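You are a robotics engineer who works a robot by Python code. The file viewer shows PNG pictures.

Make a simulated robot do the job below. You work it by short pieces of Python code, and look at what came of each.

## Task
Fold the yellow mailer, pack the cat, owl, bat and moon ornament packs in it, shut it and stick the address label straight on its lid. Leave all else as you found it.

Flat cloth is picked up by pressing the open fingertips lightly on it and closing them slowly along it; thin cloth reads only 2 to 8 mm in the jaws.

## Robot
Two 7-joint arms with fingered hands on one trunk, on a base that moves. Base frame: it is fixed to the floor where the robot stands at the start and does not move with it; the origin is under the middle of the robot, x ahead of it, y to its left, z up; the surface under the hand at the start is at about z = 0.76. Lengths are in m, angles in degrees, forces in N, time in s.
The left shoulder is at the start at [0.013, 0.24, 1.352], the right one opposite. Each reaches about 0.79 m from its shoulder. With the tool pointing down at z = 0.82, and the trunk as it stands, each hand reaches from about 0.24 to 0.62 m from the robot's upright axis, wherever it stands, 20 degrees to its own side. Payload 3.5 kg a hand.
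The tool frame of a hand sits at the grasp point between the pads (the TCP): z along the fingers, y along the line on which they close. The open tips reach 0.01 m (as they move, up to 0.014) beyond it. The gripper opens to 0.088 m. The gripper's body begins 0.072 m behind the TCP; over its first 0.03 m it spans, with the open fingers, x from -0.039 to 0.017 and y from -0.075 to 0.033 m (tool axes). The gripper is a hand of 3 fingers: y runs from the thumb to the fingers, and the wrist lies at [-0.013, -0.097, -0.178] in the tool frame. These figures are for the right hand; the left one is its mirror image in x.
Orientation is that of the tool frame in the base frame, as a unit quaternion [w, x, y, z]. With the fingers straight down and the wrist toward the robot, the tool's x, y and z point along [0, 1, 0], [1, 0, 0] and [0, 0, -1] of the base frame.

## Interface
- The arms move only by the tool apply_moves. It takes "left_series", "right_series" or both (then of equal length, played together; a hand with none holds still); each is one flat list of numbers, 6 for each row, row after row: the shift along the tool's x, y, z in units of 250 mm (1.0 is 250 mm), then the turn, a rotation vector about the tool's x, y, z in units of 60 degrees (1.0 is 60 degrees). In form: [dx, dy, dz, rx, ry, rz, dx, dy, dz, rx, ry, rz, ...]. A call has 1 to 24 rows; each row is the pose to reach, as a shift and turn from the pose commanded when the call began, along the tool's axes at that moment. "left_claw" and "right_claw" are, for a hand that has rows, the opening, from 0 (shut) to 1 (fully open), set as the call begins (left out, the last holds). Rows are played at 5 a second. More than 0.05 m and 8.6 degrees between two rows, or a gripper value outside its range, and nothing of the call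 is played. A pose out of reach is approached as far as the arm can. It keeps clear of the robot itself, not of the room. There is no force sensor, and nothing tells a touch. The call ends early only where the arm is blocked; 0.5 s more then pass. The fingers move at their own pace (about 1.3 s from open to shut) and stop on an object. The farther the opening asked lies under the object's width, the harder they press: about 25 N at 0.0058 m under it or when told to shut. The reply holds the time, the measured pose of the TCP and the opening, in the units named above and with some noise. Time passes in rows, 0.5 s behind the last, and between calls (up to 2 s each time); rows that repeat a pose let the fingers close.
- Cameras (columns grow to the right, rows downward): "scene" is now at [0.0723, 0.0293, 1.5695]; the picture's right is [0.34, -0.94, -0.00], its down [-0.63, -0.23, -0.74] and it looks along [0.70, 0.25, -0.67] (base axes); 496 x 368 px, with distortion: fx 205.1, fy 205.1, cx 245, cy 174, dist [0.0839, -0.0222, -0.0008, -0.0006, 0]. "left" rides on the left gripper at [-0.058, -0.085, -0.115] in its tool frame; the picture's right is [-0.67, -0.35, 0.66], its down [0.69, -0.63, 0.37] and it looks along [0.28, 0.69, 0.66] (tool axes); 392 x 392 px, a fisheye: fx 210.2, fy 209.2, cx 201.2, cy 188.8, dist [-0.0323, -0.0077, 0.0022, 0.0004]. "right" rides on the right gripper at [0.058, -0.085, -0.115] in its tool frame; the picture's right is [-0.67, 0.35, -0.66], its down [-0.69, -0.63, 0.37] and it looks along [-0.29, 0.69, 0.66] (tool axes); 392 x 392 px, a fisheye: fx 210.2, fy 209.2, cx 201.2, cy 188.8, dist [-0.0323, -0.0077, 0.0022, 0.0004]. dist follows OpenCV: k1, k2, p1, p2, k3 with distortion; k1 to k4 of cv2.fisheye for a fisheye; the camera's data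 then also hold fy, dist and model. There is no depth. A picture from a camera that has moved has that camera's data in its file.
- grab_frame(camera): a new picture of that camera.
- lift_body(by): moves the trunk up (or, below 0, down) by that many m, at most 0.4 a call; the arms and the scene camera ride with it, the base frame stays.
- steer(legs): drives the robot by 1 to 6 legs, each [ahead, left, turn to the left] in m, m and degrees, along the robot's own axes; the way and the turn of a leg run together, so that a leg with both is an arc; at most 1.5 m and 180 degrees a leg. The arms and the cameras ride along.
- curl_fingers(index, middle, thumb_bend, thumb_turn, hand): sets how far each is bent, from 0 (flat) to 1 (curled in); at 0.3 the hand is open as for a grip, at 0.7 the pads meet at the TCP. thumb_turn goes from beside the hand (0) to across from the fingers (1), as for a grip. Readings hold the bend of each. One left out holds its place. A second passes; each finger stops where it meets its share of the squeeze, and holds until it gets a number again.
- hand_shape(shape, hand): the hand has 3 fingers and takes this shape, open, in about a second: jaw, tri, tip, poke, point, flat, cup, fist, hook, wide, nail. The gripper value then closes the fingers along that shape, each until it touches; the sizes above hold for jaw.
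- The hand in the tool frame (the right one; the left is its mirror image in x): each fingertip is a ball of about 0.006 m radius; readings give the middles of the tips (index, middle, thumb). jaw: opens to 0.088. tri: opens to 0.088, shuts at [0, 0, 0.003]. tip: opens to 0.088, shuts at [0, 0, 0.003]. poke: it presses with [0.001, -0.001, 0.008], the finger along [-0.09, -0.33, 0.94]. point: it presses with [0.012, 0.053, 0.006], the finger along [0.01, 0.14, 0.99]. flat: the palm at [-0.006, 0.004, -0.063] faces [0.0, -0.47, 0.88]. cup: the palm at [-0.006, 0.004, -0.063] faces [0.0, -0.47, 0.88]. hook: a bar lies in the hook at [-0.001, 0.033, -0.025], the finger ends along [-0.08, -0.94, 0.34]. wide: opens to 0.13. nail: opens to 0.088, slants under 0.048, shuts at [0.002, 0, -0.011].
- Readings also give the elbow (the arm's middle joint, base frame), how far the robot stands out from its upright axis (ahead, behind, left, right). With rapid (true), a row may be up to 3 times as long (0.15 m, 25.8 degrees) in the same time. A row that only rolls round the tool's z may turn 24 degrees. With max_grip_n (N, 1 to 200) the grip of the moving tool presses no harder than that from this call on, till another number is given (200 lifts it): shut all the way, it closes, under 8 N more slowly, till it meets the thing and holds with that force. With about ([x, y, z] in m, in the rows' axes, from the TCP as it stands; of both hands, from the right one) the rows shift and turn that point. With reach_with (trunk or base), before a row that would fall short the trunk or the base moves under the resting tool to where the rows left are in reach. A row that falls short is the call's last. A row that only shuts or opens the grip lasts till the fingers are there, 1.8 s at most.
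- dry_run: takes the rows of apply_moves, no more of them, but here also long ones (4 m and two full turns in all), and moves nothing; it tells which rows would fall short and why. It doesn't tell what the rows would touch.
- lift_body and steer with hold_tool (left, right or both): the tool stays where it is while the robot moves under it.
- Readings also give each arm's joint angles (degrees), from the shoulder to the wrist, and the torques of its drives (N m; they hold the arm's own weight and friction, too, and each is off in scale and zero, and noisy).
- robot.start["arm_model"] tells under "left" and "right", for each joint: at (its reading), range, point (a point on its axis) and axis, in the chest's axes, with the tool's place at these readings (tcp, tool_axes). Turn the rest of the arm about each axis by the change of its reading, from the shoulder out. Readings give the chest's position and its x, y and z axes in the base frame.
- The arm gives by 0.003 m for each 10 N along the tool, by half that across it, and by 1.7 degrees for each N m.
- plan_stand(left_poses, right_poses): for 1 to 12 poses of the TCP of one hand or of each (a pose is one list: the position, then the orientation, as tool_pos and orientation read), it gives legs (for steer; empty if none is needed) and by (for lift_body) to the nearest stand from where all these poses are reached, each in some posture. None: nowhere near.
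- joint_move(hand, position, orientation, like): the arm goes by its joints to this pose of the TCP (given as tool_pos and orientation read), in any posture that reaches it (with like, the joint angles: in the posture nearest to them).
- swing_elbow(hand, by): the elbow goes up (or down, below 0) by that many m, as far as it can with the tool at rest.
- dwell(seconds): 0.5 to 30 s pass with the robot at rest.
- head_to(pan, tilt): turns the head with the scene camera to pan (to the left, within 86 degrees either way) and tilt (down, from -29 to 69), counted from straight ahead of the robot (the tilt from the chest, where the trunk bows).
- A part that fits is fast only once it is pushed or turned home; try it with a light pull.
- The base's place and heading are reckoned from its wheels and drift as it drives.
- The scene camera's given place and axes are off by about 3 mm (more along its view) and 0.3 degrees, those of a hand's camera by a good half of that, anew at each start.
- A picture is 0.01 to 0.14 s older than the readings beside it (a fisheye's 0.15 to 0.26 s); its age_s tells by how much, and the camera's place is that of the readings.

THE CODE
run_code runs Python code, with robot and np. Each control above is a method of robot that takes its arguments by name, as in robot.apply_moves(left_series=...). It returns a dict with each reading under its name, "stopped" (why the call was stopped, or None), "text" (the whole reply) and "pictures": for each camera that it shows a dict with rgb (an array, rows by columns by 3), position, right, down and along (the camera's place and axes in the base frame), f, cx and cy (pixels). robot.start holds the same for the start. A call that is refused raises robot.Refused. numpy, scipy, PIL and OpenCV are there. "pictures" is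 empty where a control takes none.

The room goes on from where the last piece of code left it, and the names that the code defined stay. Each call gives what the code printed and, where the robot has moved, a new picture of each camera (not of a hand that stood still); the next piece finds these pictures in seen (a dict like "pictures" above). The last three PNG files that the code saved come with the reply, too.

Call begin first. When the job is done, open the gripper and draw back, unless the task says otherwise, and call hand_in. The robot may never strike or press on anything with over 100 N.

Request:
begin()

```text
The code runs in /workdir/runs/start0.
time_s: 0.0
left_tool_pos: [0.4134, 0.2913, 1.0478]
left_orientation: [-0.002, 0.708, 0.707, -0.001]
left_finger_gap: 0.0875
left_shape: jaw
left_bend: [0.3, 0.3, 0.3, 0.97]
left_fingertips: [[-0.0047, 0.0489, 0.0018], [0.0098, 0.0497, 0.003], [-0.0001, -0.0498, 0.0006]]
left_joint angles: [6.3, 21.1, 2.5, 122.8, 54.2, -110.7, 46.7]
left_joint torques: [7.11, 3.8, 1.9, 4.04, 0.01, 0.32, 0.03]
left_elbow: [0.073, 0.3498, 1.0764]
right_tool_pos: [0.4282, -0.1441, 1.0363]
right_orientation: [-0.001, 0.707, 0.707, 0.0]
right_finger_gap: 0.0876
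right_shape: jaw
right_bend: [0.3, 0.3, 0.3, 0.97]
right_fingertips: [[0.0049, 0.0491, 0.0023], [-0.0094, 0.05, 0.003], [0.0008, -0.0504, 0.0014]]
right_joint angles: [13.4, 7.8, -17.4, 118.1, 35.5, -114.3, 60.1]
right_joint torques: [9.28, 0.63, 0.54, 4.69, -0.26, 0.04, 0.06]
right_elbow: [0.1082, -0.2714, 1.0664]
trunk travel left (down, up): [-0.425, 0.03]
robot x, y, heading: [-0.0056, -0.0029, 0.0]
stands out: [0.491, 0.23, 0.412, 0.328]
chest position: [-0.0275, 0.0001, 1.3506]
chest axes: [[1.0, 0.0, -0.0043], [0.0, 1.0, -0.0005], [0.0043, 0.0005, 1.0]]
head pan, tilt: [19.9, 41.6]
at 0 s; pictures: scene, right, left
```

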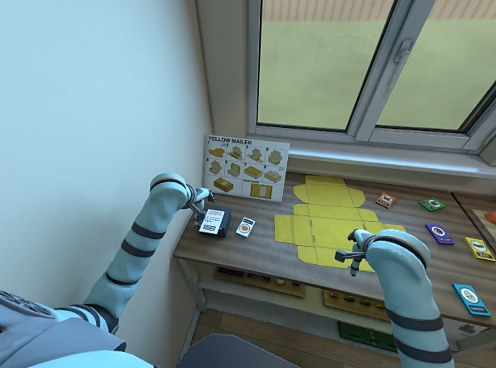

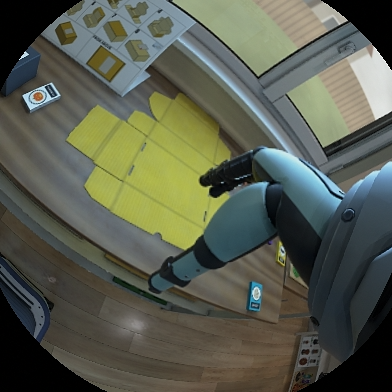

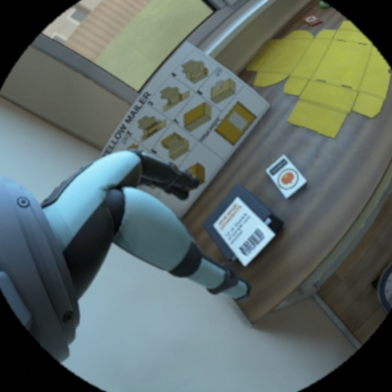

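```python
import numpy as np, cv2, os
from PIL import Image
print(robot.start.keys())
for k,v in robot.start.items():
    if k not in ('pictures',): print(k, ':', v)
for c,p in robot.start['pictures'].items():
    print(c, {k:(v if k!='rgb' else v.shape) for k,v in p.items()})
print([m for m in dir(robot) if not m.startswith('_')])
im=robot.start['pictures']['scene']['rgb']
Image.fromarray(im).resize((496*3,368*3),Image.LANCZOS).save('a.png')
print(os.getcwd())
```

```text
dict_keys(['stopped', 'text', 'time_s', 'left_tool_pos', 'left_orientation', 'left_finger_gap', 'left_shape', 'left_bend', 'left_fingertips', 'left_joint angles', 'left_joint torques', 'left_elbow', 'right_tool_pos', 'right_orientation', 'right_finger_gap', 'right_shape', 'right_bend', 'right_fingertips', 'right_joint angles', 'right_joint torques', 'right_elbow', 'trunk travel left (down, up)', 'robot x, y, heading', 'stands out', 'chest position', 'chest axes', 'head pan, tilt', 'pictures', 'arm_model'])
stopped : None
text : time_s: 0.0
left_tool_pos: [0.4134, 0.2913, 1.0478]
left_orientation: [-0.002, 0.708, 0.707, -0.001]
left_finger_gap: 0.0875
left_shape: jaw
left_bend: [0.3, 0.3, 0.3, 0.97]
left_fingertips: [[-0.0047, 0.0489, 0.0018], [0.0098, 0.0497, 0.003], [-0.0001, -0.0498, 0.0006]]
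left_joint angles: [6.3, 21.1, 2.5, 122.8, 54.2, -110.7, 46.7]
left_joint torques: [7.11, 3.8, 1.9, 4.04, 0.01, 0.32, 0.03]
left_elbow: [0.073, 0.3498, 1.0764]
right_tool_pos: [0.4282, -0.1441, 1.0363]
right_orientation: [-0.001, 0.707, 0.707, 0.0]
right_finger_gap: 0.0876
right_shape: jaw
right_bend: [0.3, 0.3, 0.3, 0.97]
right_fingertips: [[0.0049, 0.0491, 0.0023], [-0.0094, 0.05, 0.003], [0.0008, -0.0504, 0.0014]]
right_joint angles: [13.4, 7.8, -17.4, 118.1, 35.5, -114.3, 60.1]
right_joint torques: [9.28, 0.63, 0.54, 4.69, -0.26, 0.04, 0.06]
right_elbow: [0.1082, -0.2714, 1.0664]
trunk travel left (down, up): [-0.425, 0.03]
robot x, y, heading: [-0.0056, -0.0029, 0.0]
stands out: [0.491, 0.23, 0.412, 0.328]
chest position: [-0.0275, 0.0001, 1.3506]
chest axes: [[1.0, 0.0, -0.0043], [0.0, 1.0, -0.0005], [0.0043, 0.0005, 1.0]]
head pan, tilt: [19.9, 41.6]
time_s : 0.0
left_tool_pos : [0.4134, 0.2913, 1.0478]
left_orientation : [-0.002, 0.708, 0.707, -0.001]
left_finger_gap : 0.0875
left_shape : jaw
left_bend : [0.3, 0.3, 0.3, 0.97]
left_fingertips : [[-0.0047, 0.0489, 0.0018], [0.0098, 0.0497, 0.003], [-0.0001, -0.0498, 0.0006]]
left_joint angles : [6.3, 21.1, 2.5, 122.8, 54.2, -110.7, 46.7]
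left_joint torques : [7.11, 3.8, 1.9, 4.04, 0.01, 0.32, 0.03]
left_elbow : [0.073, 0.3498, 1.0764]
right_tool_pos : [0.4282, -0.1441, 1.0363]
right_orientation : [-0.001, 0.707, 0.707, 0.0]
right_finger_gap : 0.0876
right_shape : jaw
right_bend : [0.3, 0.3, 0.3, 0.97]
right_fingertips : [[0.0049, 0.0491, 0.0023], [-0.0094, 0.05, 0.003], [0.0008, -0.0504, 0.0014]]
right_joint angles : [13.4, 7.8, -17.4, 118.1, 35.5, -114.3, 60.1]
right_joint torques : [9.28, 0.63, 0.54, 4.69, -0.26, 0.04, 0.06]
right_elbow : [0.1082, -0.2714, 1.0664]
trunk travel left (down, up) : [-0.425, 0.03]
robot x, y, heading : [-0.0056, -0.0029, 0.0]
stands out : [0.491, 0.23, 0.412, 0.328]
chest position : [-0.0275, 0.0001, 1.3506]
chest axes : [[1.0, 0.0, -0.0043], [0.0, 1.0, -0.0005], [0.0043, 0.0005, 1.0]]
head pan, tilt : [19.9, 41.6]
arm_model : {'left': {'at': [6.33, 21.1, 2.54, 122.83, 54.18, -110.68, 46.66], 'range': [[-66.0, 170.0], [-23.0, 147.0], [-147.0, 147.0], [2.0, 144.0], [-164.0, 164.0], [-164.0, 164.0], [-172.0, 172.0]], 'point': [[0.0384, 0.1723, 0.0013], [0.0406, 0.2397, 0.0014], [0.0507, 0.2721, -0.0823], [0.1027, 0.3479, -0.2741], [0.1917, 0.3397, -0.2393], [0.3421, 0.3033, -0.1217], [0.3754, 0.3033, -0.1655]], 'axis': [[0.0003, -0.9552, -0.296], [0.9938, -0.0326, 0.1065], [-0.1111, -0.3588, 0.9268], [0.052, -0.9334, -0.3551], [-0.7737, 0.1872, -0.6053], [-0.804, -0.5944, 0.0175], [-0.6045, -0.0003, 0.7966]], 'slides': [False, False, False, False, False, False, False], 'tcp': [0.4396, 0.2907, -0.2992], 'tool_axes': [[-0.0001, 1.0, 0.0004], [1.0, 0.0001, 0.0034], [0.0034, 0.0004, -1.0]]}, 'right': {'at': [13.38, 7.78, -17.42, 118.13, 35.53, -114.32, 60.09], 'range': [[-66.0, 170.0], [-23.0, 147.0], [-147.0, 147.0], [2.0, 144.0], [-164.0, 164.0], [-164.0, 164.0], [-172.0, 172.0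]], 'point': [[0.0384, -0.1737, 0.0011], [0.043, -0.2409, 0.0016], [0.0638, -0.2524, -0.0856], [0.1386, -0.2687, -0.2841], [0.221, -0.2324, -0.251], [0.3571, -0.1588, -0.1334], [0.3904, -0.1588, -0.1772]], 'axis': [[-0.0003, -0.9555, 0.295], [-0.9726, -0.0683, -0.2222], [0.2294, -0.1269, -0.965], [0.3272, -0.9237, 0.1993], [0.7003, 0.3786, 0.6052], [0.9001, -0.4322, 0.0553], [0.6046, 0.0, -0.7965]], 'slides': [False, False, False, False, False, False, False], 'tcp': [0.4546, -0.1461, -0.3108], 'tool_axes': [[0.0004, 1.0, 0.0003], [1.0, -0.0004, 0.0035], [0.0035, 0.0003, -1.0]]}}
scene {'position': array([0.0723, 0.0293, 1.5695]), 'right': array([ 0.3404, -0.9403, -0.001 ]), 'down': array([-0.628 , -0.2266, -0.7445]), 'along': array([ 0.6998,  0.254 , -0.6676]), 'f': 205.1, 'cx': 245.0, 'cy': 174.0, 'fy': 205.1, 'dist': array([ 0.0839, -0.0222, -0.0008, -0.0006,  0.    ]), 'model': 'radial', 'age_s': 0.02, 'rgb': (368, 496, 3)}
right {'position': array([ 0.3421, -0.0864,  1.1503]), 'right': array([ 0.3501, -0.67  ,  0.6545]), 'down': array([-0.6304, -0.6854, -0.3645]), 'along': array([ 0.6929, -0.285 , -0.6624]), 'f': 210.2, 'cx': 201.2, 'cy': 188.8, 'fy': 209.2, 'dist': array([-0.0323, -0.0077,  0.0022,  0.0004]), 'model': 'fisheye', 'age_s': 0.203, 'rgb': (392, 392, 3)}
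left {'position': array([0.3267, 0.2345, 1.1619]), 'right': array([-0.3493, -0.6697, -0.6554]), 'down': array([-0.6301,  0.6856, -0.3647]), 'along': array([ 0.6936,  0.2856, -0.6614]), 'f': 210.2, 'cx': 201.2, 'cy': 188.8, 'fy': 209.2, 'dist': array([-0.0323, -0.0077,  0.0022,  0.0004]), 'model': 'fisheye', 'age_s': 0.201, 'rgb': (392, 392, 3)}
['Refused', 'start']
/workdir/runs/start0
at 0 s; pictures: a.png
```

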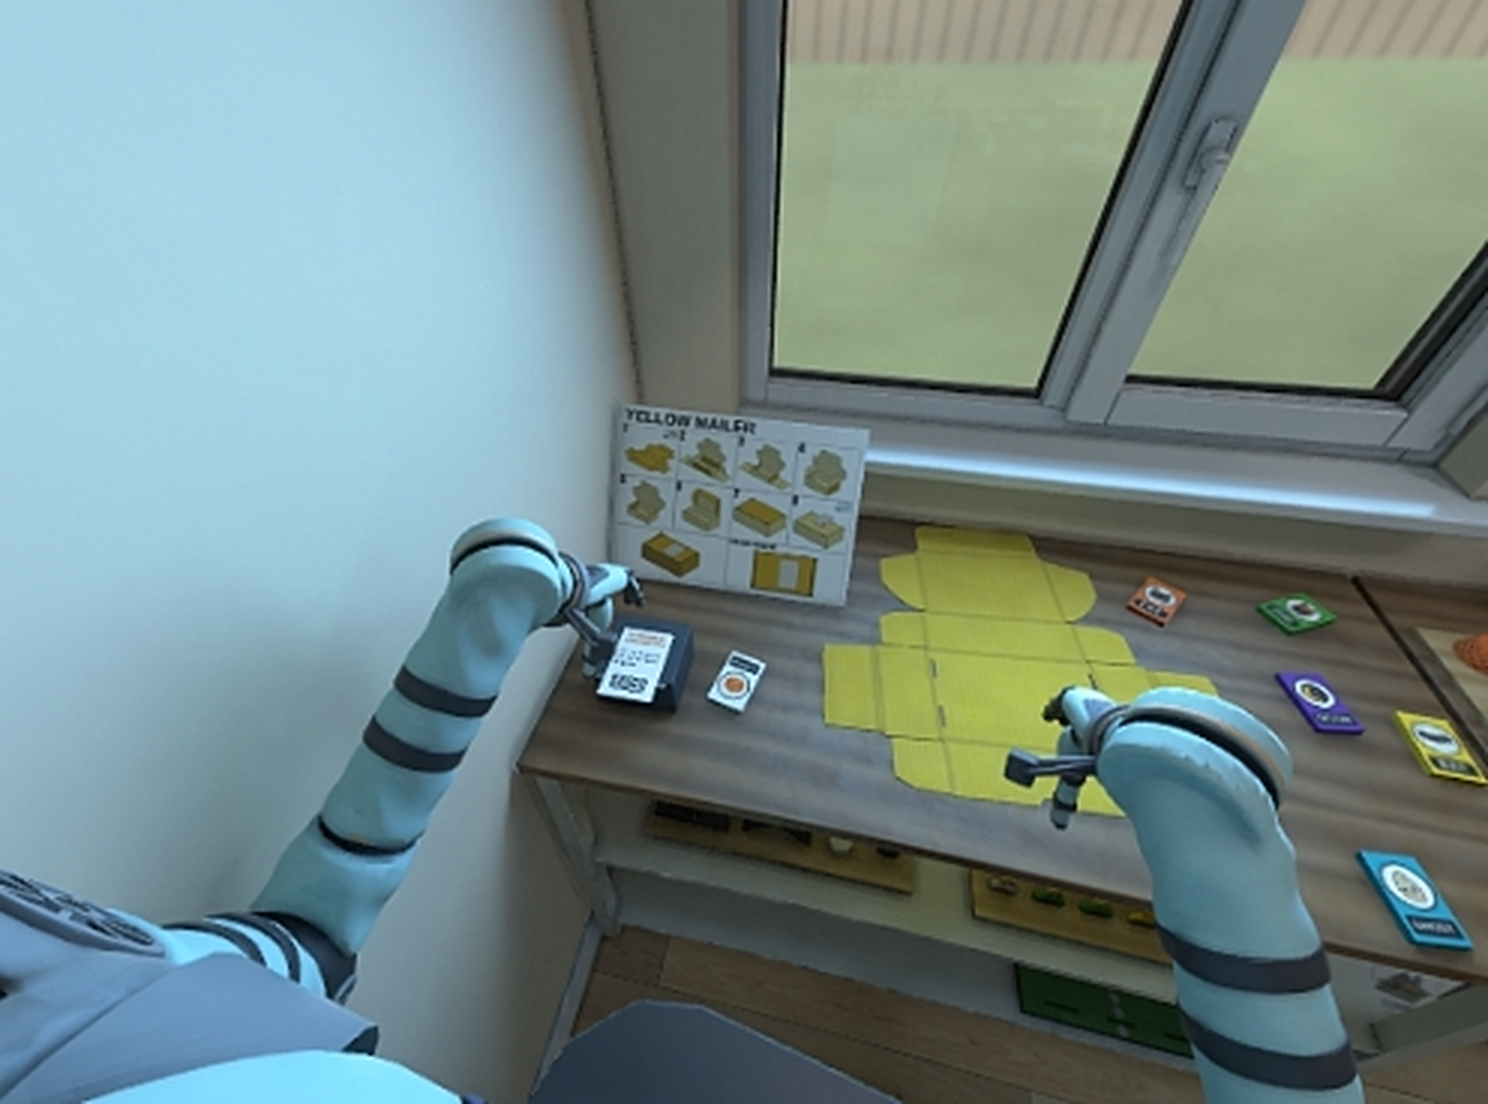

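```python
lib = r'''
import numpy as np, cv2, time
from PIL import Image, ImageDraw
from scipy.spatial.transform import Rotation as Rot, Slerp
np.set_printoptions(precision=4, suppress=True, linewidth=160)
def camR(p): return np.array([p['right'],p['down'],p['along']],float)
def proj(p,P):
    P=np.asarray(P,float); sh=P.shape[:-1]; P=P.reshape(-1,3)
    Q=(P-np.asarray(p['position']))@camR(p).T
    d=p['dist']
    if p['model']=='fisheye':
        r=np.hypot(Q[:,0],Q[:,1])+1e-12; th=np.arctan2(r,Q[:,2])
        td=th*(1+d[0]*th**2+d[1]*th**4+d[2]*th**6+d[3]*th**8)
        u=p['f']*td*Q[:,0]/r+p['cx']; v=p['fy']*td*Q[:,1]/r+p['cy']
        bad=th>1.45
    else:
        z=np.maximum(Q[:,2],1e-6); x=Q[:,0]/z; y=Q[:,1]/z; r2=x*x+y*y
        k=1+d[0]*r2+d[1]*r2**2+d[4]*r2**3
        xd=x*k+2*d[2]*x*y+d[3]*(r2+2*x*x); yd=y*k+d[2]*(r2+2*y*y)+2*d[3]*x*y
        u=p['f']*xd+p['cx']; v=p['fy']*yd+p['cy']
        bad=(Q[:,2]<=0)|(r2>3.2)
    u=np.where(bad,-1e4,u); v=np.where(bad,-1e4,v)
    return np.stack([u,v],-1).reshape(sh+(2,))
def ray(p,uv):
    uv=np.asarray(uv,float).reshape(-1,2)
    xd=(uv[:,0]-p['cx'])/p['f']; yd=(uv[:,1]-p['cy'])/p['fy']; d=p['dist']
    if p['model']=='fisheye':
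        td=np.hypot(xd,yd)+1e-12; th=td.copy()
        for i in range(30): th=td/(1+d[0]*th**2+d[1]*th**4+d[2]*th**6+d[3]*th**8)
        Q=np.stack([np.sin(th)*xd/td,np.sin(th)*yd/td,np.cos(th)],-1)
    else:
        x=xd.copy();y=yd.copy()
        for i in range(30):
            r2=x*x+y*y;k=1+d[0]*r2+d[1]*r2**2+d[4]*r2**3
            x=(xd-2*d[2]*x*y-d[3]*(r2+2*x*x))/k; y=(yd-d[2]*(r2+2*y*y)-2*d[3]*x*y)/k
        Q=np.stack([x,y,np.ones_like(x)],-1); Q/=np.linalg.norm(Q,axis=1)[:,None]
    return Q@camR(p)
def onz(p,uv,z):
    r=ray(p,uv); o=np.asarray(p['position']); t=(z-o[2])/r[:,2]
    return (o+r*t[:,None]).squeeze()
def tri(obs):
    A=np.zeros((3,3));b=np.zeros(3);L=[]
    for p,uv in obs:
        r=ray(p,uv)[0];o=np.asarray(p['position']);M=np.eye(3)-np.outer(r,r);A+=M;b+=M@o;L.append((M,o))
    X=np.linalg.solve(A,b)
    return X,[round(float(np.linalg.norm(M@(X-o))),4) for M,o in L]
def remap(p,P):
    uv=proj(p,P).astype(np.float32)
    return cv2.remap(np.ascontiguousarray(p['rgb']),uv[...,0],uv[...,1],cv2.INTER_CUBIC)
def top(p,x0,x1,y0,y1,z,res=0.001,grid=0.05,name=None):
    xs=np.arange(x1,x0,-res); ys=np.arange(y1,y0,-res)
    Y,X=np.meshgrid(ys,xs); im=remap(p,np.stack([X,Y,np.full_like(X,z)],-1)).copy()
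    if grid:
        ov=im.copy()
        for gx in np.arange(np.ceil(x0/grid)*grid,x1,grid):
            r=int(round((x1-gx)/res)); cv2.line(ov,(0,r),(im.shape[1],r),(255,255,255),1)
        for gy in np.arange(np.ceil(y0/grid)*grid,y1,grid):
            c=int(round((y1-gy)/res)); cv2.line(ov,(c,0),(c,im.shape[0]),(255,255,255),1)
        im=cv2.addWeighted(ov,0.25,im,0.75,0)
        for gx in np.arange(np.ceil(x0/grid)*grid,x1,grid):
            r=int(round((x1-gx)/res)); cv2.putText(im,'%.2f'%gx,(2,r-2),0,0.4,(255,60,60),1)
        for gy in np.arange(np.ceil(y0/grid)*grid,y1,grid):
            c=int(round((y1-gy)/res)); cv2.putText(im,'%.2f'%gy,(c+2,12),0,0.4,(255,60,60),1)
    if name: Image.fromarray(im).save(name)
    return im
def virt(p,target,fov=50,size=900,up=(0,0,1)):
    o=np.asarray(p['position'],float); a=np.asarray(target,float)-o; a/=np.linalg.norm(a)
    r=np.cross(a,up); r/=np.linalg.norm(r); d=np.cross(a,r)
    f=size/2/np.tan(np.radians(fov/2))
    u,v=np.meshgrid(np.arange(size)-size/2,np.arange(size)-size/2)
    P=o+a+(u[...,None]*r+v[...,None]*d)/f
    return dict(position=o,right=r,down=d,along=a,f=f,fy=f,cx=size/2,cy=size/2,dist=np.zeros(5),model='radial',rgb=remap(p,P))
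def save(im,name,s=1):
    if isinstance(im,dict): im=im['rgb']
    I=Image.fromarray(im)
    if s!=1: I=I.resize((int(I.width*s),int(I.height*s)),Image.LANCZOS)
    I.save(name)
def q2R(q): return Rot.from_quat([q[1],q[2],q[3],q[0]]).as_matrix()
def R2q(R):
    q=Rot.from_matrix(R).as_quat(); return [float(q[3]),float(q[0]),float(q[1]),float(q[2])]
'''
open('lib.py','w').write(lib); exec(lib)
r=robot.head_to(pan=-5,tilt=48)
print(r['text'])
p=r['pictures']['scene'] if r['pictures'] else robot.grab_frame(camera='scene')['pictures']['scene']
save(p,'a.png',3)
top(p,0.25,0.95,-0.75,0.55,0.76,0.001,name='b.png')
```

```text
time_s: 1.3
left_tool_pos: [0.4136, 0.2915, 1.048]
left_orientation: [-0.002, 0.708, 0.707, -0.002]
left_finger_gap: 0.0875
left_shape: jaw
left_bend: [0.3, 0.3, 0.3, 0.97]
left_fingertips: [[-0.0047, 0.0489, 0.0018], [0.0098, 0.0497, 0.003], [-0.0001, -0.0498, 0.0006]]
left_joint angles: [6.4, 21.1, 2.6, 122.8, 54.3, -110.8, 46.7]
left_joint torques: [7.15, 3.71, 1.91, 3.98, 0.0, 0.34, 0.03]
left_elbow: [0.072, 0.349, 1.0751]
right_tool_pos: [0.4285, -0.1439, 1.0367]
right_orientation: [-0.001, 0.707, 0.707, -0.001]
right_finger_gap: 0.0876
right_shape: jaw
right_bend: [0.3, 0.3, 0.3, 0.97]
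right_fingertips: [[0.0049, 0.0491, 0.0023], [-0.0094, 0.05, 0.003], [0.0008, -0.0504, 0.0014]]
right_joint angles: [13.5, 7.7, -17.4, 118.1, 35.6, -114.5, 60.1]
right_joint torques: [9.25, 0.72, 0.56, 4.68, -0.27, 0.06, 0.05]
right_elbow: [0.1082, -0.2714, 1.0664]
trunk travel left (down, up): [-0.425, 0.03]
robot x, y, heading: [-0.0056, -0.0029, 0.0]
stands out: [0.491, 0.23, 0.412, 0.327]
chest position: [-0.0275, 0.0001, 1.3506]
chest axes: [[1.0, 0.0, -0.0043], [0.0, 1.0, -0.0006], [0.0043, 0.0006, 1.0]]
head pan, tilt: [-5.0, 48.0]
at 1 s; pictures: scene, a.png, b.png
```

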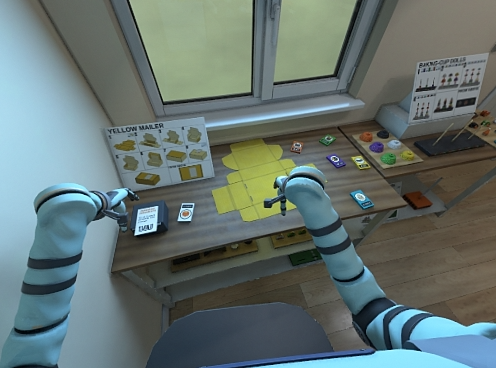

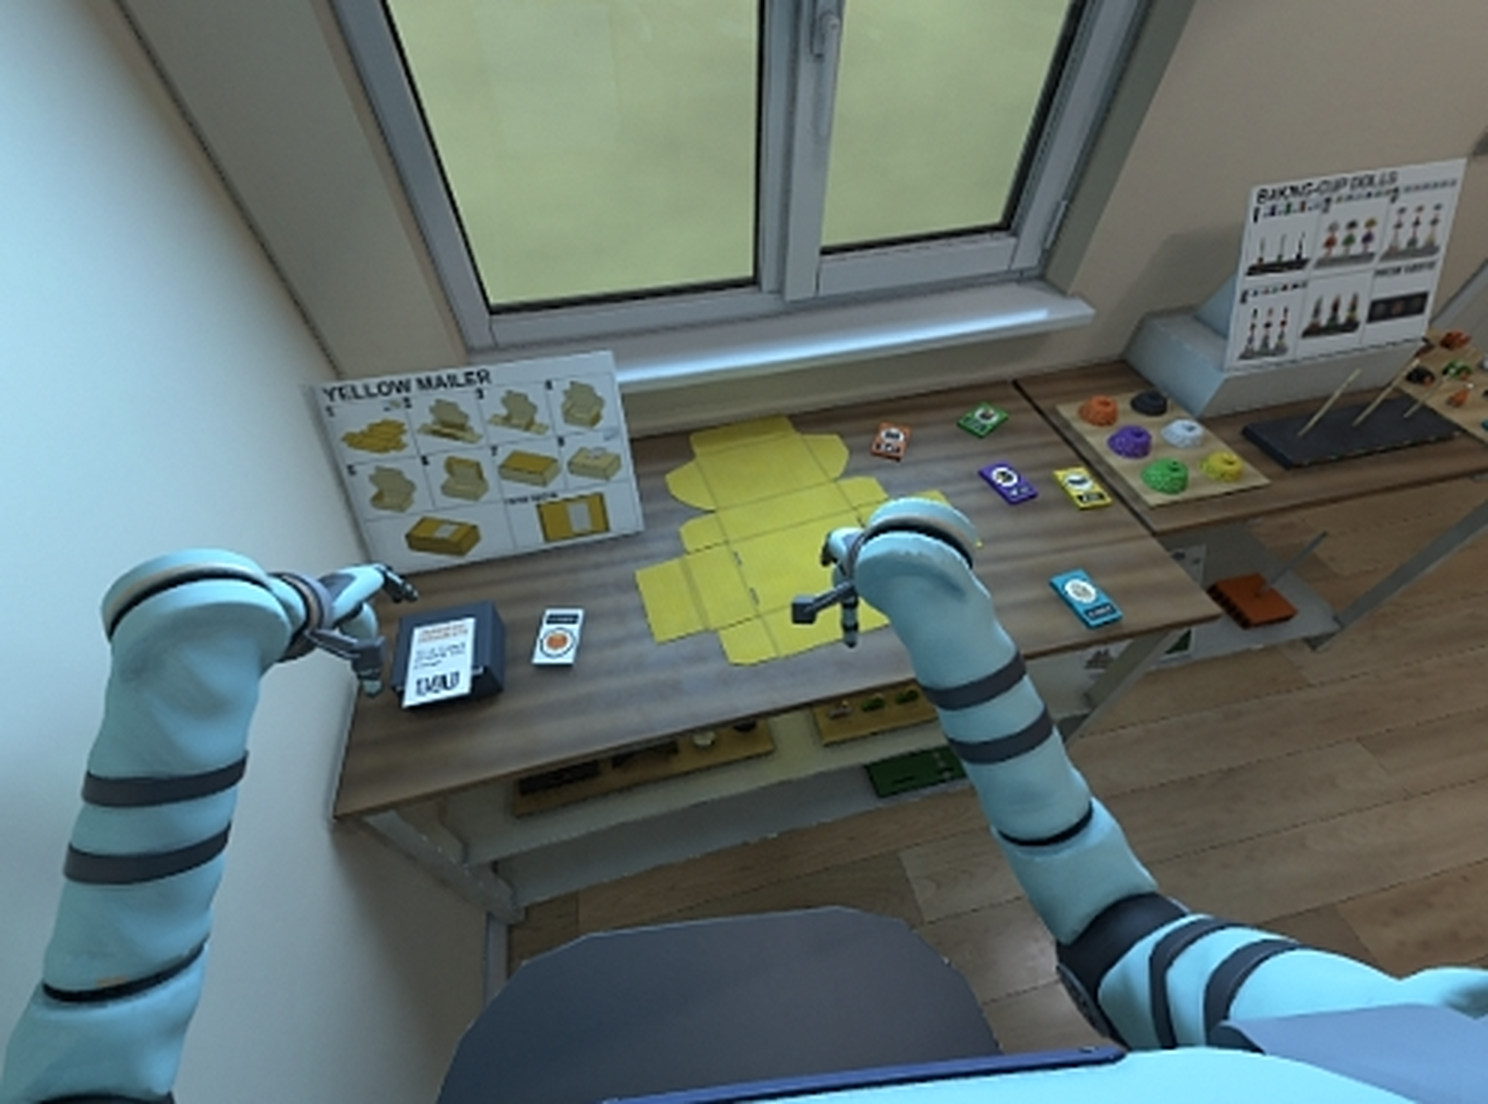

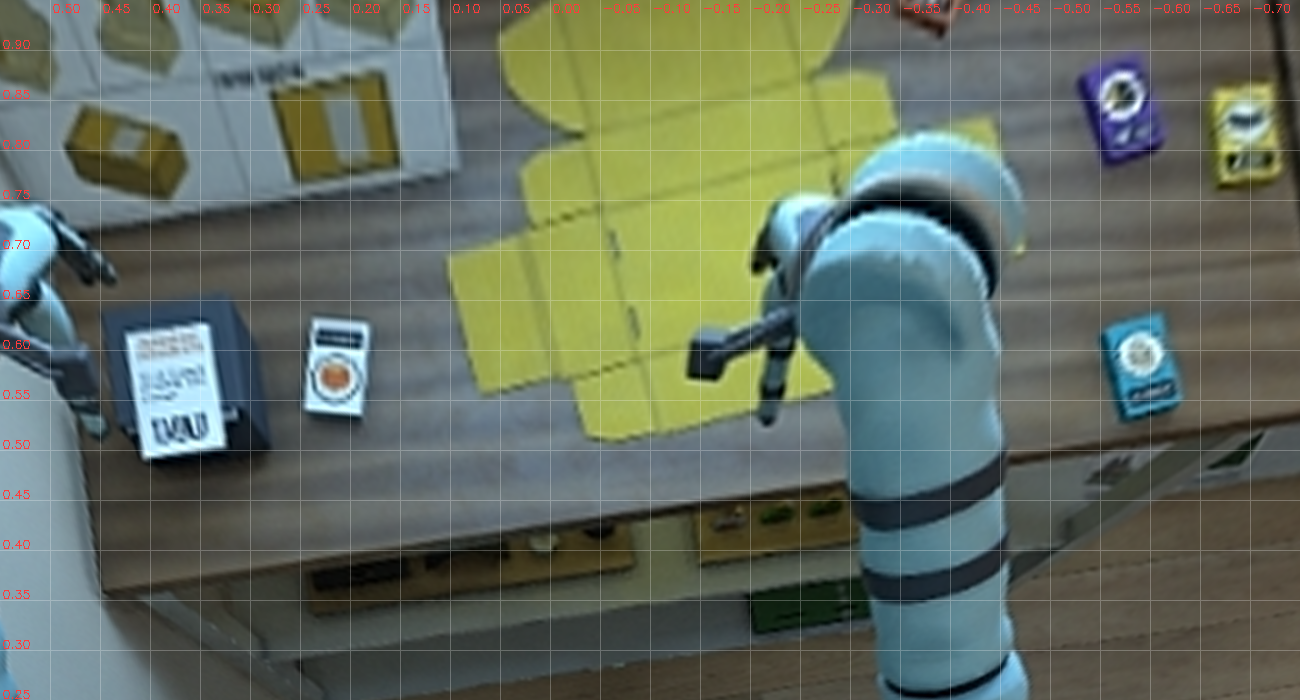

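```python
lib2 = r'''
LAST={}; CMD={}
def upd(r,sync=()):
    LAST.update({k:v for k,v in r.items() if k!='pictures'})
    for h in sync: CMD[h]=(np.array(r[h+'_tool_pos'],float),q2R(r[h+'_orientation']))
    return r
def meas(h): return np.array(LAST[h+'_tool_pos'],float),q2R(LAST[h+'_orientation'])
def angd(Ra,Rb): return np.degrees(np.linalg.norm(Rot.from_matrix(Ra.T@Rb).as_rotvec()))
def interp(p0,R0,p1,R1,n):
    rv=Rot.from_matrix(R0.T@R1).as_rotvec()
    return [(p0+(p1-p0)*(i/n),R0@Rot.from_rotvec(rv*i/n).as_matrix()) for i in range(1,n+1)]
def nsteps(p0,R0,p1,R1,step,astep): return max(1,int(np.ceil(np.linalg.norm(p1-p0)/step-1e-6)),int(np.ceil(angd(R0,R1)/astep-1e-6)))
def rows(h,poses):
    p0,R0=CMD[h]; out=[]
    for p,R in poses:
        out+=list(R0.T@(np.asarray(p)-p0)/0.25)+list(np.degrees(Rot.from_matrix(R0.T@R).as_rotvec())/60)
    return [float(x) for x in out]
PICS={}
def play(L=None,R=None,lc=None,rc=None,quiet=False,**kw):
    n=max(len(L) if L else 0,len(R) if R else 0)
    if L: L=list(L)+[L[-1]]*(n-len(L))
    if R: R=list(R)+[R[-1]]*(n-len(R))
    i=0
    while i<n:
        j=min(n,i+20); a=dict(kw)
        if L:
            a['left_series']=rows('left',L[i:j])
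            if lc is not None and i==0: a['left_claw']=float(lc)
        if R:
            a['right_series']=rows('right',R[i:j])
            if rc is not None and i==0: a['right_claw']=float(rc)
        r=robot.apply_moves(**a); upd(r); PICS.update(r['pictures'])
        if r['stopped']:
            print('STOPPED',r['stopped']); print(r['text'][:600])
            upd(r,[h for h,s in (('left',L),('right',R)) if s]); return r
        if L: CMD['left']=(np.array(L[j-1][0],float),L[j-1][1])
        if R: CMD['right']=(np.array(R[j-1][0],float),R[j-1][1])
        extra=[l for l in r['text'].split('\n') if not any(l.startswith(k) for k in ('time_s','left_','right_','trunk tr','robot x','stands','chest','head pan'))]
        if extra and not quiet: print('NOTE',extra)
        i=j
    if not quiet:
        for h,s in (('left',L),('right',R)):
            if s:
                m,Rm=meas(h); print(h,'at',m,'err mm',np.round((m-CMD[h][0])*1000,1),'ang %.1f'%angd(Rm,CMD[h][1]),'gap',LAST[h+'_finger_gap'],'elbow',LAST[h+'_elbow'])
    return r
def path(h,wps,step=0.03,astep=7):
    p0,R0=CMD[h]; out=[]
    for p,R in wps:
        p=p0 if p is None else np.asarray(p,float); R=R0 if R is None else R
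        out+=interp(p0,R0,p,R,nsteps(p0,R0,p,R,step,astep)); p0,R0=p,R
    return out
def go(h,p=None,R=None,step=0.03,astep=7,claw=None,**kw):
    s=path(h,[(p,R)],step,astep)
    return play(L=s,lc=claw,**kw) if h=='left' else play(R=s,rc=claw,**kw)
def gow(h,wps,step=0.03,astep=7,claw=None,**kw):
    s=path(h,wps,step,astep)
    return play(L=s,lc=claw,**kw) if h=='left' else play(R=s,rc=claw,**kw)
def dry(h,wps):
    r=robot.dry_run(**{h+'_series':rows(h,wps)}); return r['text']
def grab(c):
    r=robot.grab_frame(camera=c); p=r['pictures'][c]; PICS[c]=p
    if 'left_tool_pos' in r: upd(r)
    return p
def Rz(a): return Rot.from_euler('z',a,degrees=True).as_matrix()
def Ry(a): return Rot.from_euler('y',a,degrees=True).as_matrix()
def Rx(a): return Rot.from_euler('x',a,degrees=True).as_matrix()
RD=np.array([[0,1,0],[1,0,0],[0,0,-1.]]).T
'''
open('lib2.py','w').write(lib2); exec(lib2)
upd(r,('left','right'))
s0=robot.start['pictures']['scene']; l0=robot.start['pictures']['left']; r0=robot.start['pictures']['right']
save(l0,'a.png',3); save(r0,'b.png',3)
print(tri([(s0,(870/3,430/3)),(l0,(270,103))]))
print(tri([(s0,(845/3,605/3)),(l0,(270,103))]))
print(onz(s0,(845/3,605/3),0.76))
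```

```text
(array([0.5556, 0.1322, 1.1194]), [0.128, 0.128])
(array([0.778 , 0.0887, 0.7713]), [0.0025, 0.0025])
[0.785  0.0884 0.76  ]
at 1 s; pictures: a.png, b.png
```

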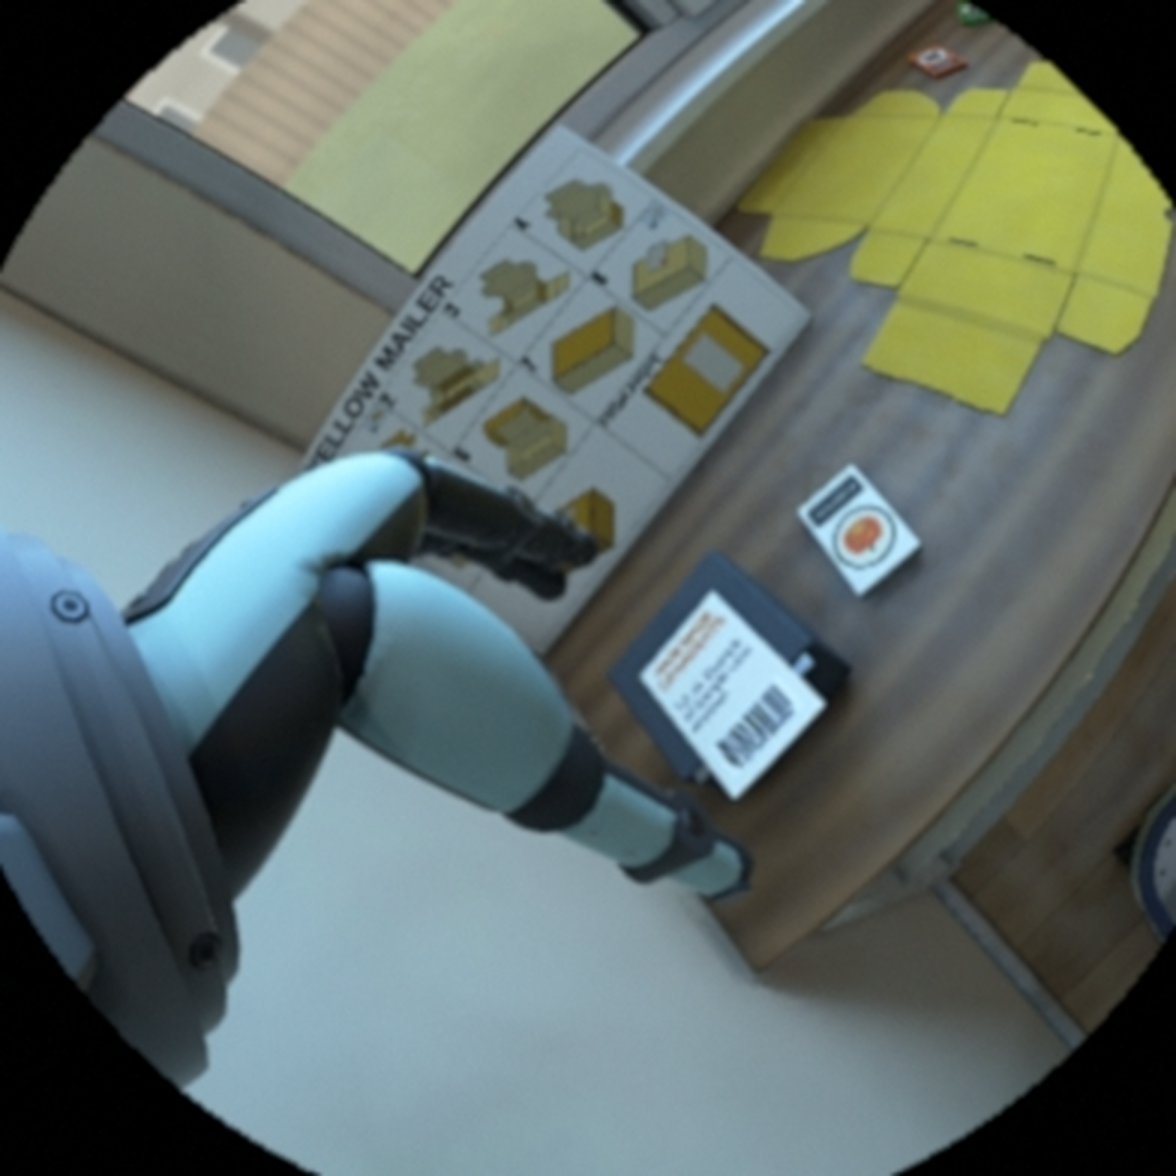

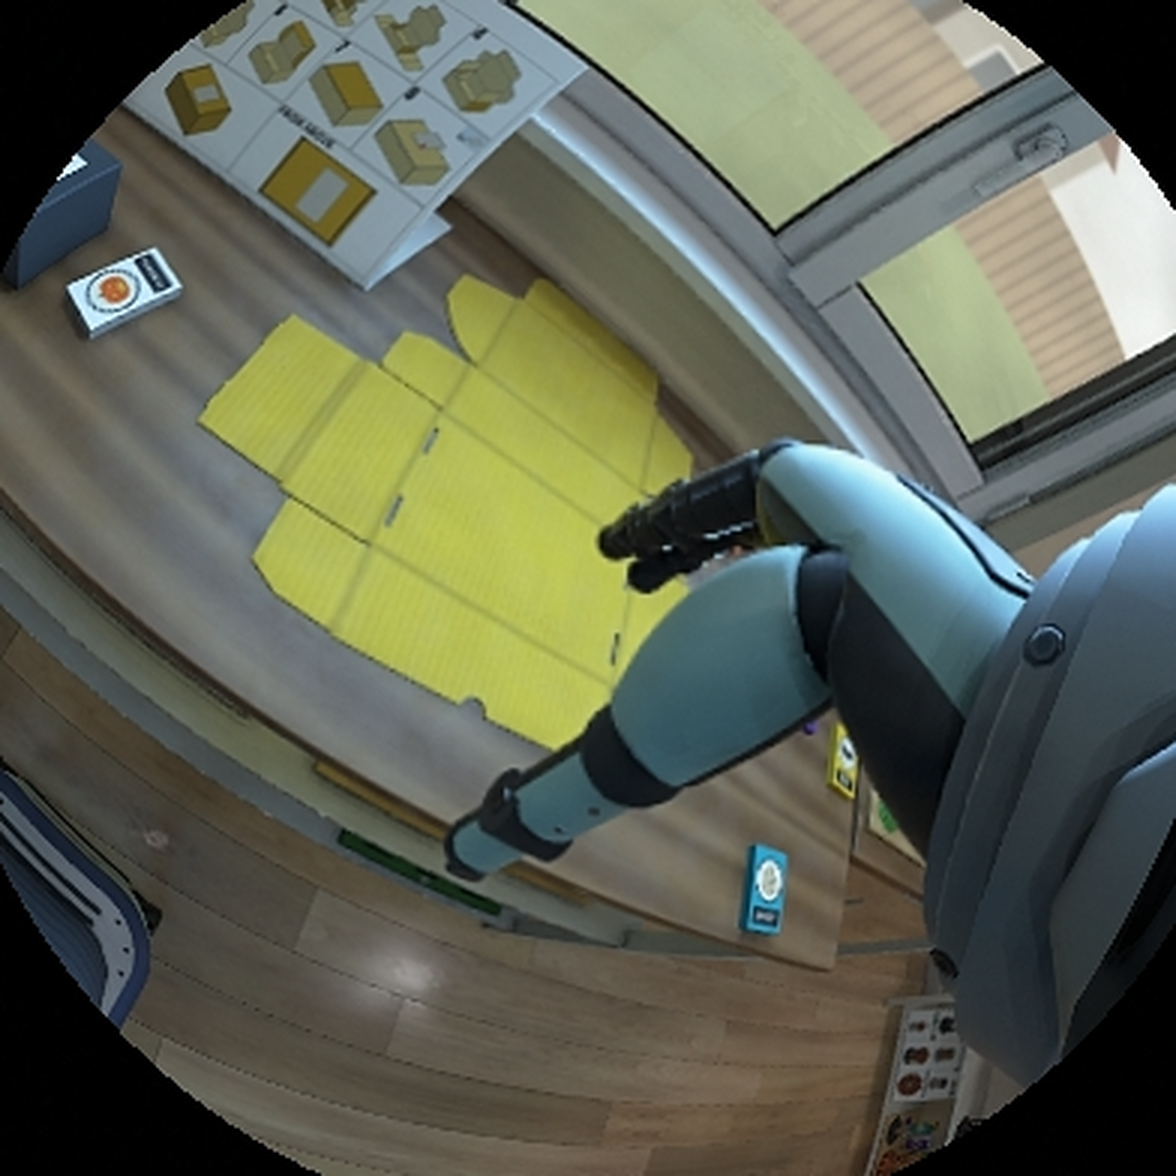

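```python
s1=p
print('sheet TR',tri([(s0,(870/3,430/3)),(l0,(560/3,123/3)),(r0,(587/3,68/3))]))
print('sheet BR',tri([(s0,(845/3,605/3)),(l0,(812/3,320/3)),(r0,(365/3,290/3))]))
print('mailer L tab near',tri([(s0,(824/3,726/3)),(l0,(1005/3,414/3)),(r0,(199/3,421/3))]))
print('mailer L tab far',tri([(s0,(824/3,645/3)),(l0,(864/3,361/3)),(r0,(293/3,315/3))]))
print('table corner L',tri([(s0,(518/3,765/3)),(l0,(757/3,968/3))]))
print('table corner R',tri([(s1,(1222/3,615/3)),(r0,(835/3,968/3))]))
print('label corners')
for a,b in [((597,693),(735,798)),((652,704),(826,703)),((673,633),(714,591)),((623,626),(641,675))]:
    print(tri([(s0,np.array(a)/3),(l0,np.array(b)/3)]))
for z in (0.2,0.3,0.4): print(z,onz(s1,[(840/3,907/3),(590/3,935/3)],z))
print(onz(s1,[(510/3,920/3)],0))
top(r0,0.4,1.1,-0.55,0.35,0.76,0.001,name='a.png');
```

```text
sheet TR (array([0.9214, 0.1121, 1.0251]), [0.0022, 0.0045, 0.0035])
sheet BR (array([0.7844, 0.0921, 0.7585]), [0.004, 0.0017, 0.0025])
mailer L tab near (array([0.5558, 0.0697, 0.7617]), [0.0029, 0.0004, 0.0025])
mailer L tab far (array([0.6892, 0.103 , 0.7655]), [0.0022, 0.0015, 0.0007])
table corner L (array([0.3598, 0.4479, 0.7631]), [0.0037, 0.0037])
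table corner R (array([ 0.5451, -0.7819,  0.7535]), [0.005, 0.005])
label corners
(array([0.4508, 0.3687, 0.8388]), [0.0037, 0.0037])
(array([0.4816, 0.3043, 0.7952]), [0.0019, 0.0019])
(array([0.592 , 0.319 , 0.8157]), [0.0004, 0.0004])
(array([0.542 , 0.3722, 0.8696]), [0.002, 0.002])
0.2 [[ 0.3035 -0.2247  0.2   ]
 [ 0.3026  0.2362  0.2   ]]
0.3 [[ 0.2864 -0.2086  0.3   ]
 [ 0.2856  0.2184  0.3   ]]
0.4 [[ 0.2694 -0.1925  0.4   ]
 [ 0.2686  0.2006  0.4   ]]
[0.38   0.4405 0.    ]
at 1 s; pictures: a.png
```

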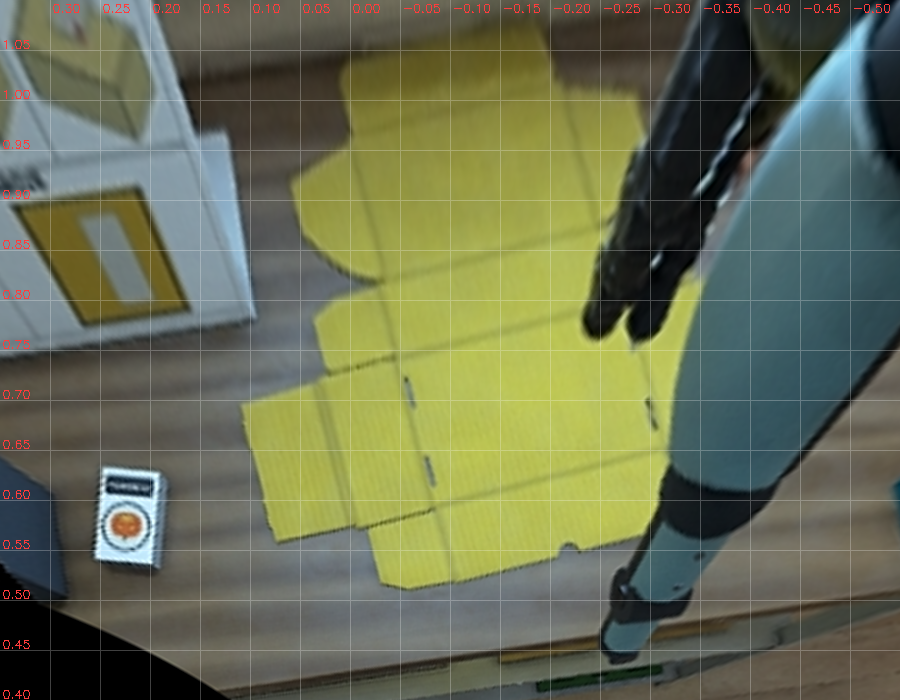

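```python
r=robot.steer(legs=[[0,-0.12,0],[0.09,0,8.5]])
upd(r,('left','right')); print(r['text'])
robot.head_to(pan=10,tilt=55)
p=grab('scene'); save(p,'a.png',3)
```

```text
time_s: 3.8
left_tool_pos: [0.4565, 0.2396, 1.0459]
left_orientation: [-0.003, 0.653, 0.757, -0.002]
left_finger_gap: 0.0875
left_shape: jaw
left_bend: [0.3, 0.3, 0.3, 0.97]
left_fingertips: [[-0.0047, 0.0489, 0.0018], [0.0098, 0.0497, 0.003], [-0.0001, -0.0498, 0.0006]]
left_joint angles: [6.3, 21.1, 2.6, 123.0, 54.4, -111.0, 46.8]
left_joint torques: [6.62, 3.75, 2.09, 3.82, 0.06, 0.29, 0.05]
left_elbow: [0.1121, 0.2446, 1.0768]
right_tool_pos: [0.5371, -0.1909, 1.0356]
right_orientation: [-0.002, 0.653, 0.758, -0.003]
right_finger_gap: 0.0877
right_shape: jaw
right_bend: [0.3, 0.3, 0.3, 0.97]
right_fingertips: [[0.0049, 0.0491, 0.0023], [-0.0094, 0.05, 0.003], [0.0008, -0.0504, 0.0014]]
right_joint angles: [13.4, 7.7, -17.4, 118.2, 35.6, -114.6, 60.1]
right_joint torques: [8.7, 0.23, 0.23, 4.41, -0.28, 0.04, 0.09]
right_elbow: [0.2381, -0.3575, 1.0659]
trunk travel left (down, up): [-0.425, 0.03]
robot x, y, heading: [0.0869, -0.1125, 8.4]
stands out: [0.495, 0.263, 0.412, 0.328]
chest position: [0.0672, -0.1133, 1.3507]
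chest axes: [[0.9889, 0.1485, -0.008], [-0.1485, 0.9889, 0.0], [0.0079, 0.0012, 1.0]]
head pan, tilt: [-5.0, 48.0]
at 5 s; pictures: scene, right, left, a.png
```

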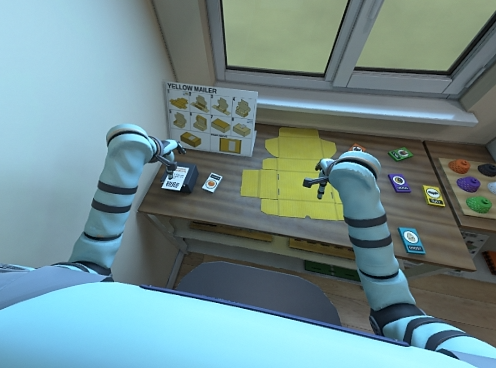

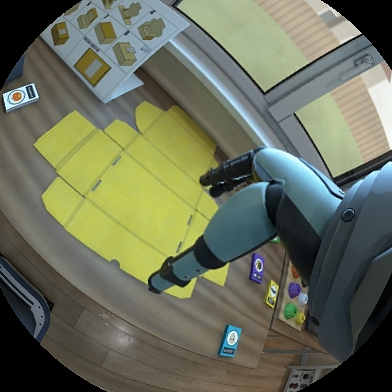

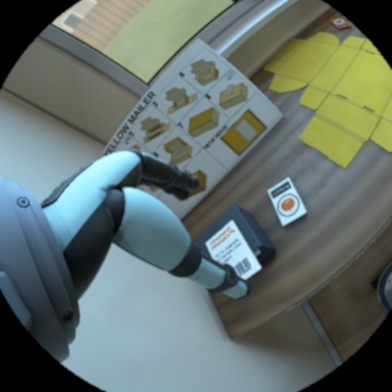

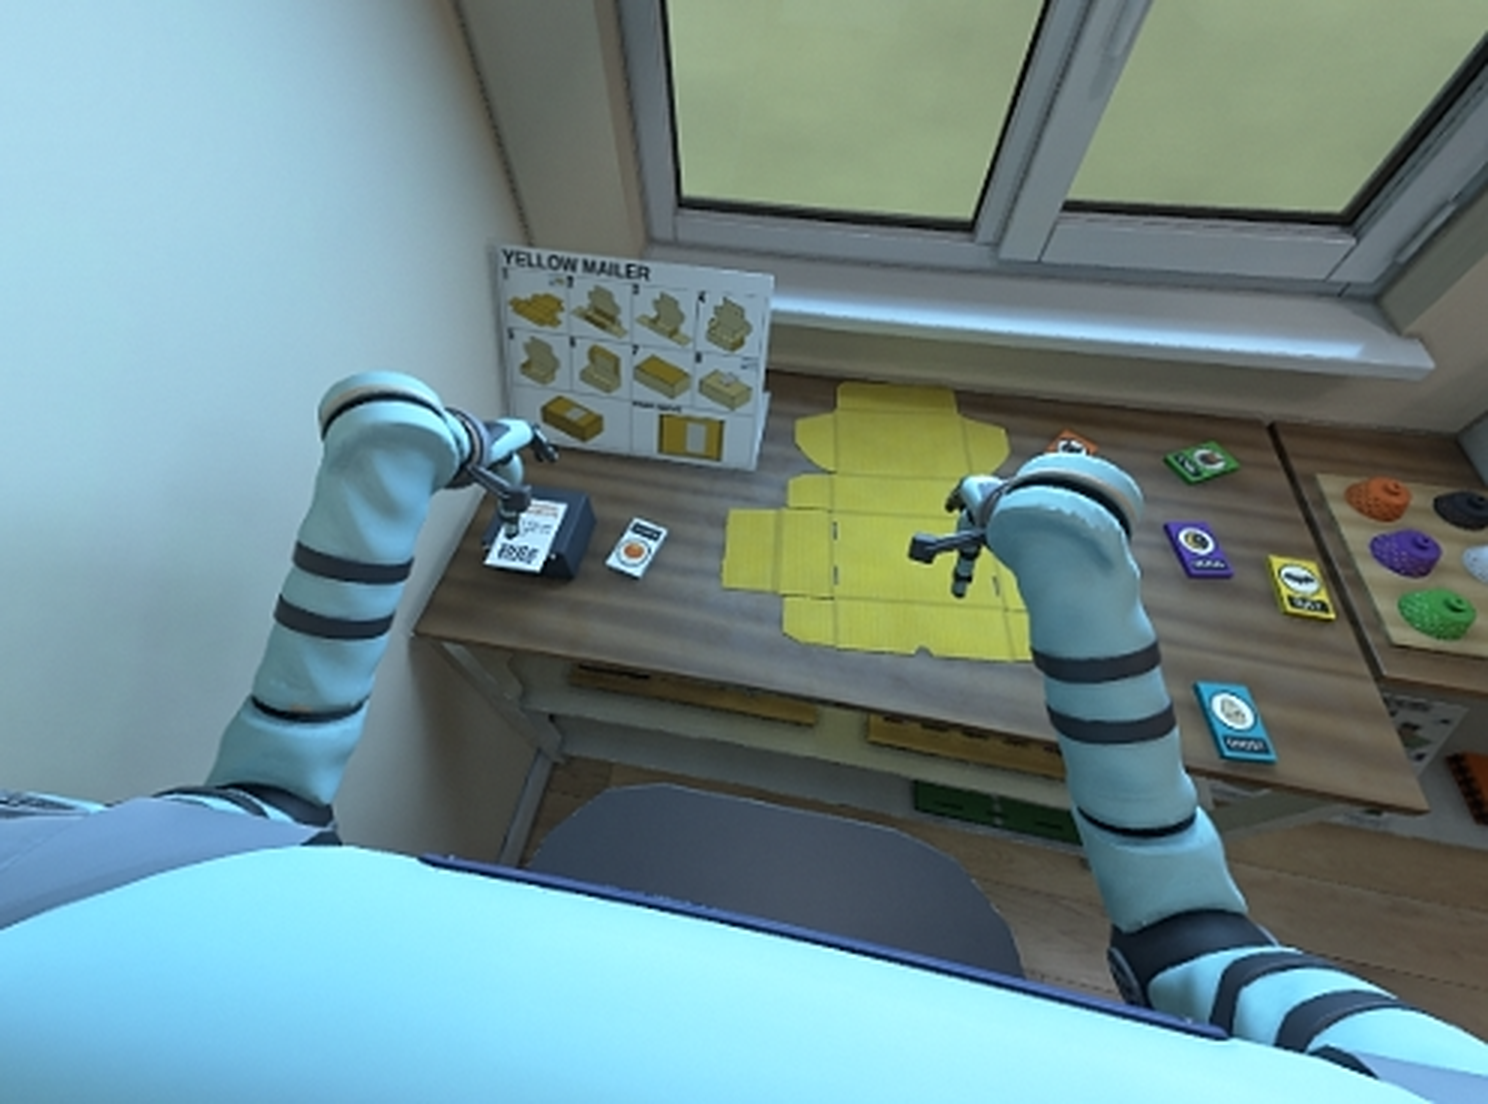

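```python
T=Rz(8.5)
R1=T@Ry(-15)@RD
for P in [(0.68,0.30,0.97),(0.72,0.30,1.0),(0.70,0.36,0.98)]:
    print(P,dry('left',[(np.array(P),R1)]))
R2=Rz(45)@Ry(-20)@RD
for P in [(0.68,0.10,1.0),(0.70,0.15,1.0)]:
    print(P,dry('right',[(np.array(P),R2)]))
```

```text
(0.68, 0.3, 0.97) every row is in reach
left fingertips at the last pose, as now bent (base frame): [[0.724, 0.301, 0.986], [0.724, 0.315, 0.985], [0.629, 0.292, 0.961]]
(0.72, 0.3, 1.0) every row is in reach
left fingertips at the last pose, as now bent (base frame): [[0.764, 0.302, 1.016], [0.763, 0.316, 1.015], [0.669, 0.292, 0.991]]
(0.7, 0.36, 0.98) every row is in reach
left fingertips at the last pose, as now bent (base frame): [[0.744, 0.361, 0.996], [0.743, 0.376, 0.995], [0.649, 0.352, 0.971]]
(0.68, 0.1, 1.0) every row is in reach
right fingertips at the last pose, as now bent (base frame): [[0.705, 0.136, 1.019], [0.716, 0.127, 1.018], [0.643, 0.067, 0.985]]
(0.7, 0.15, 1.0) right hand would fall short: row 1 (row 1: the arm is stretched; short by 0.039 m and 4.0 degrees; the last pose is in reach with the trunk moved by -0.2 m; with reach_with the robot looks for a place from which the rows are in reach)
right fingertips at the last pose, as now bent (base frame): [[0.725, 0.186, 1.019], [0.736, 0.177, 1.018], [0.663, 0.117, 0.985]]
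at 5 s; pictures: scene
```

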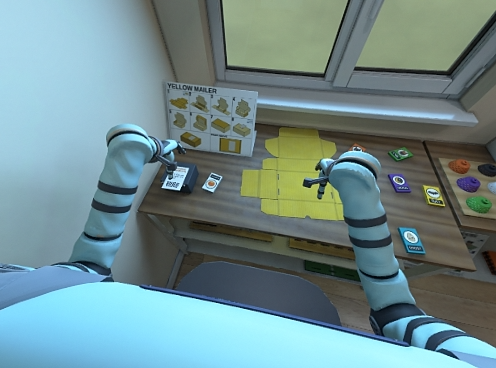

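```python
go('left',(0.70,0.33,0.93),T@Ry(-5)@RD)
pl=grab('left')
BR=np.array([0.7844,0.0921,0.76]); TR=np.array([0.9214,0.1121,1.0251]); ey=T@np.array([0,1,0.])
def sheet(p,res=0.0003,u0=-0.01,u1=0.42,v0=-0.01,v1=0.32):
    ev=(TR-BR)/np.linalg.norm(TR-BR)
    U,V=np.meshgrid(np.arange(u1,u0,-res),np.arange(v1,v0,-res))
    return remap(p,BR+U[...,None]*ey+V[...,None]*ev)
save(sheet(pl),'a.png')
```

```text
NOTE ['left hand out of reach, approached as far as the arm can: row 10 (row 10: the arm is stretched; short by 0.007 m and 0.0 degrees)', "left joints allow a turn about the tool's z of: [0.0, 0.0]"]
left at [0.6913 0.3292 0.9364] err mm [-8.7 -0.8  6.4] ang 0.3 gap 0.0876 elbow [0.3373, 0.2248, 1.2343]
at 8 s; pictures: scene, left, a.png
```

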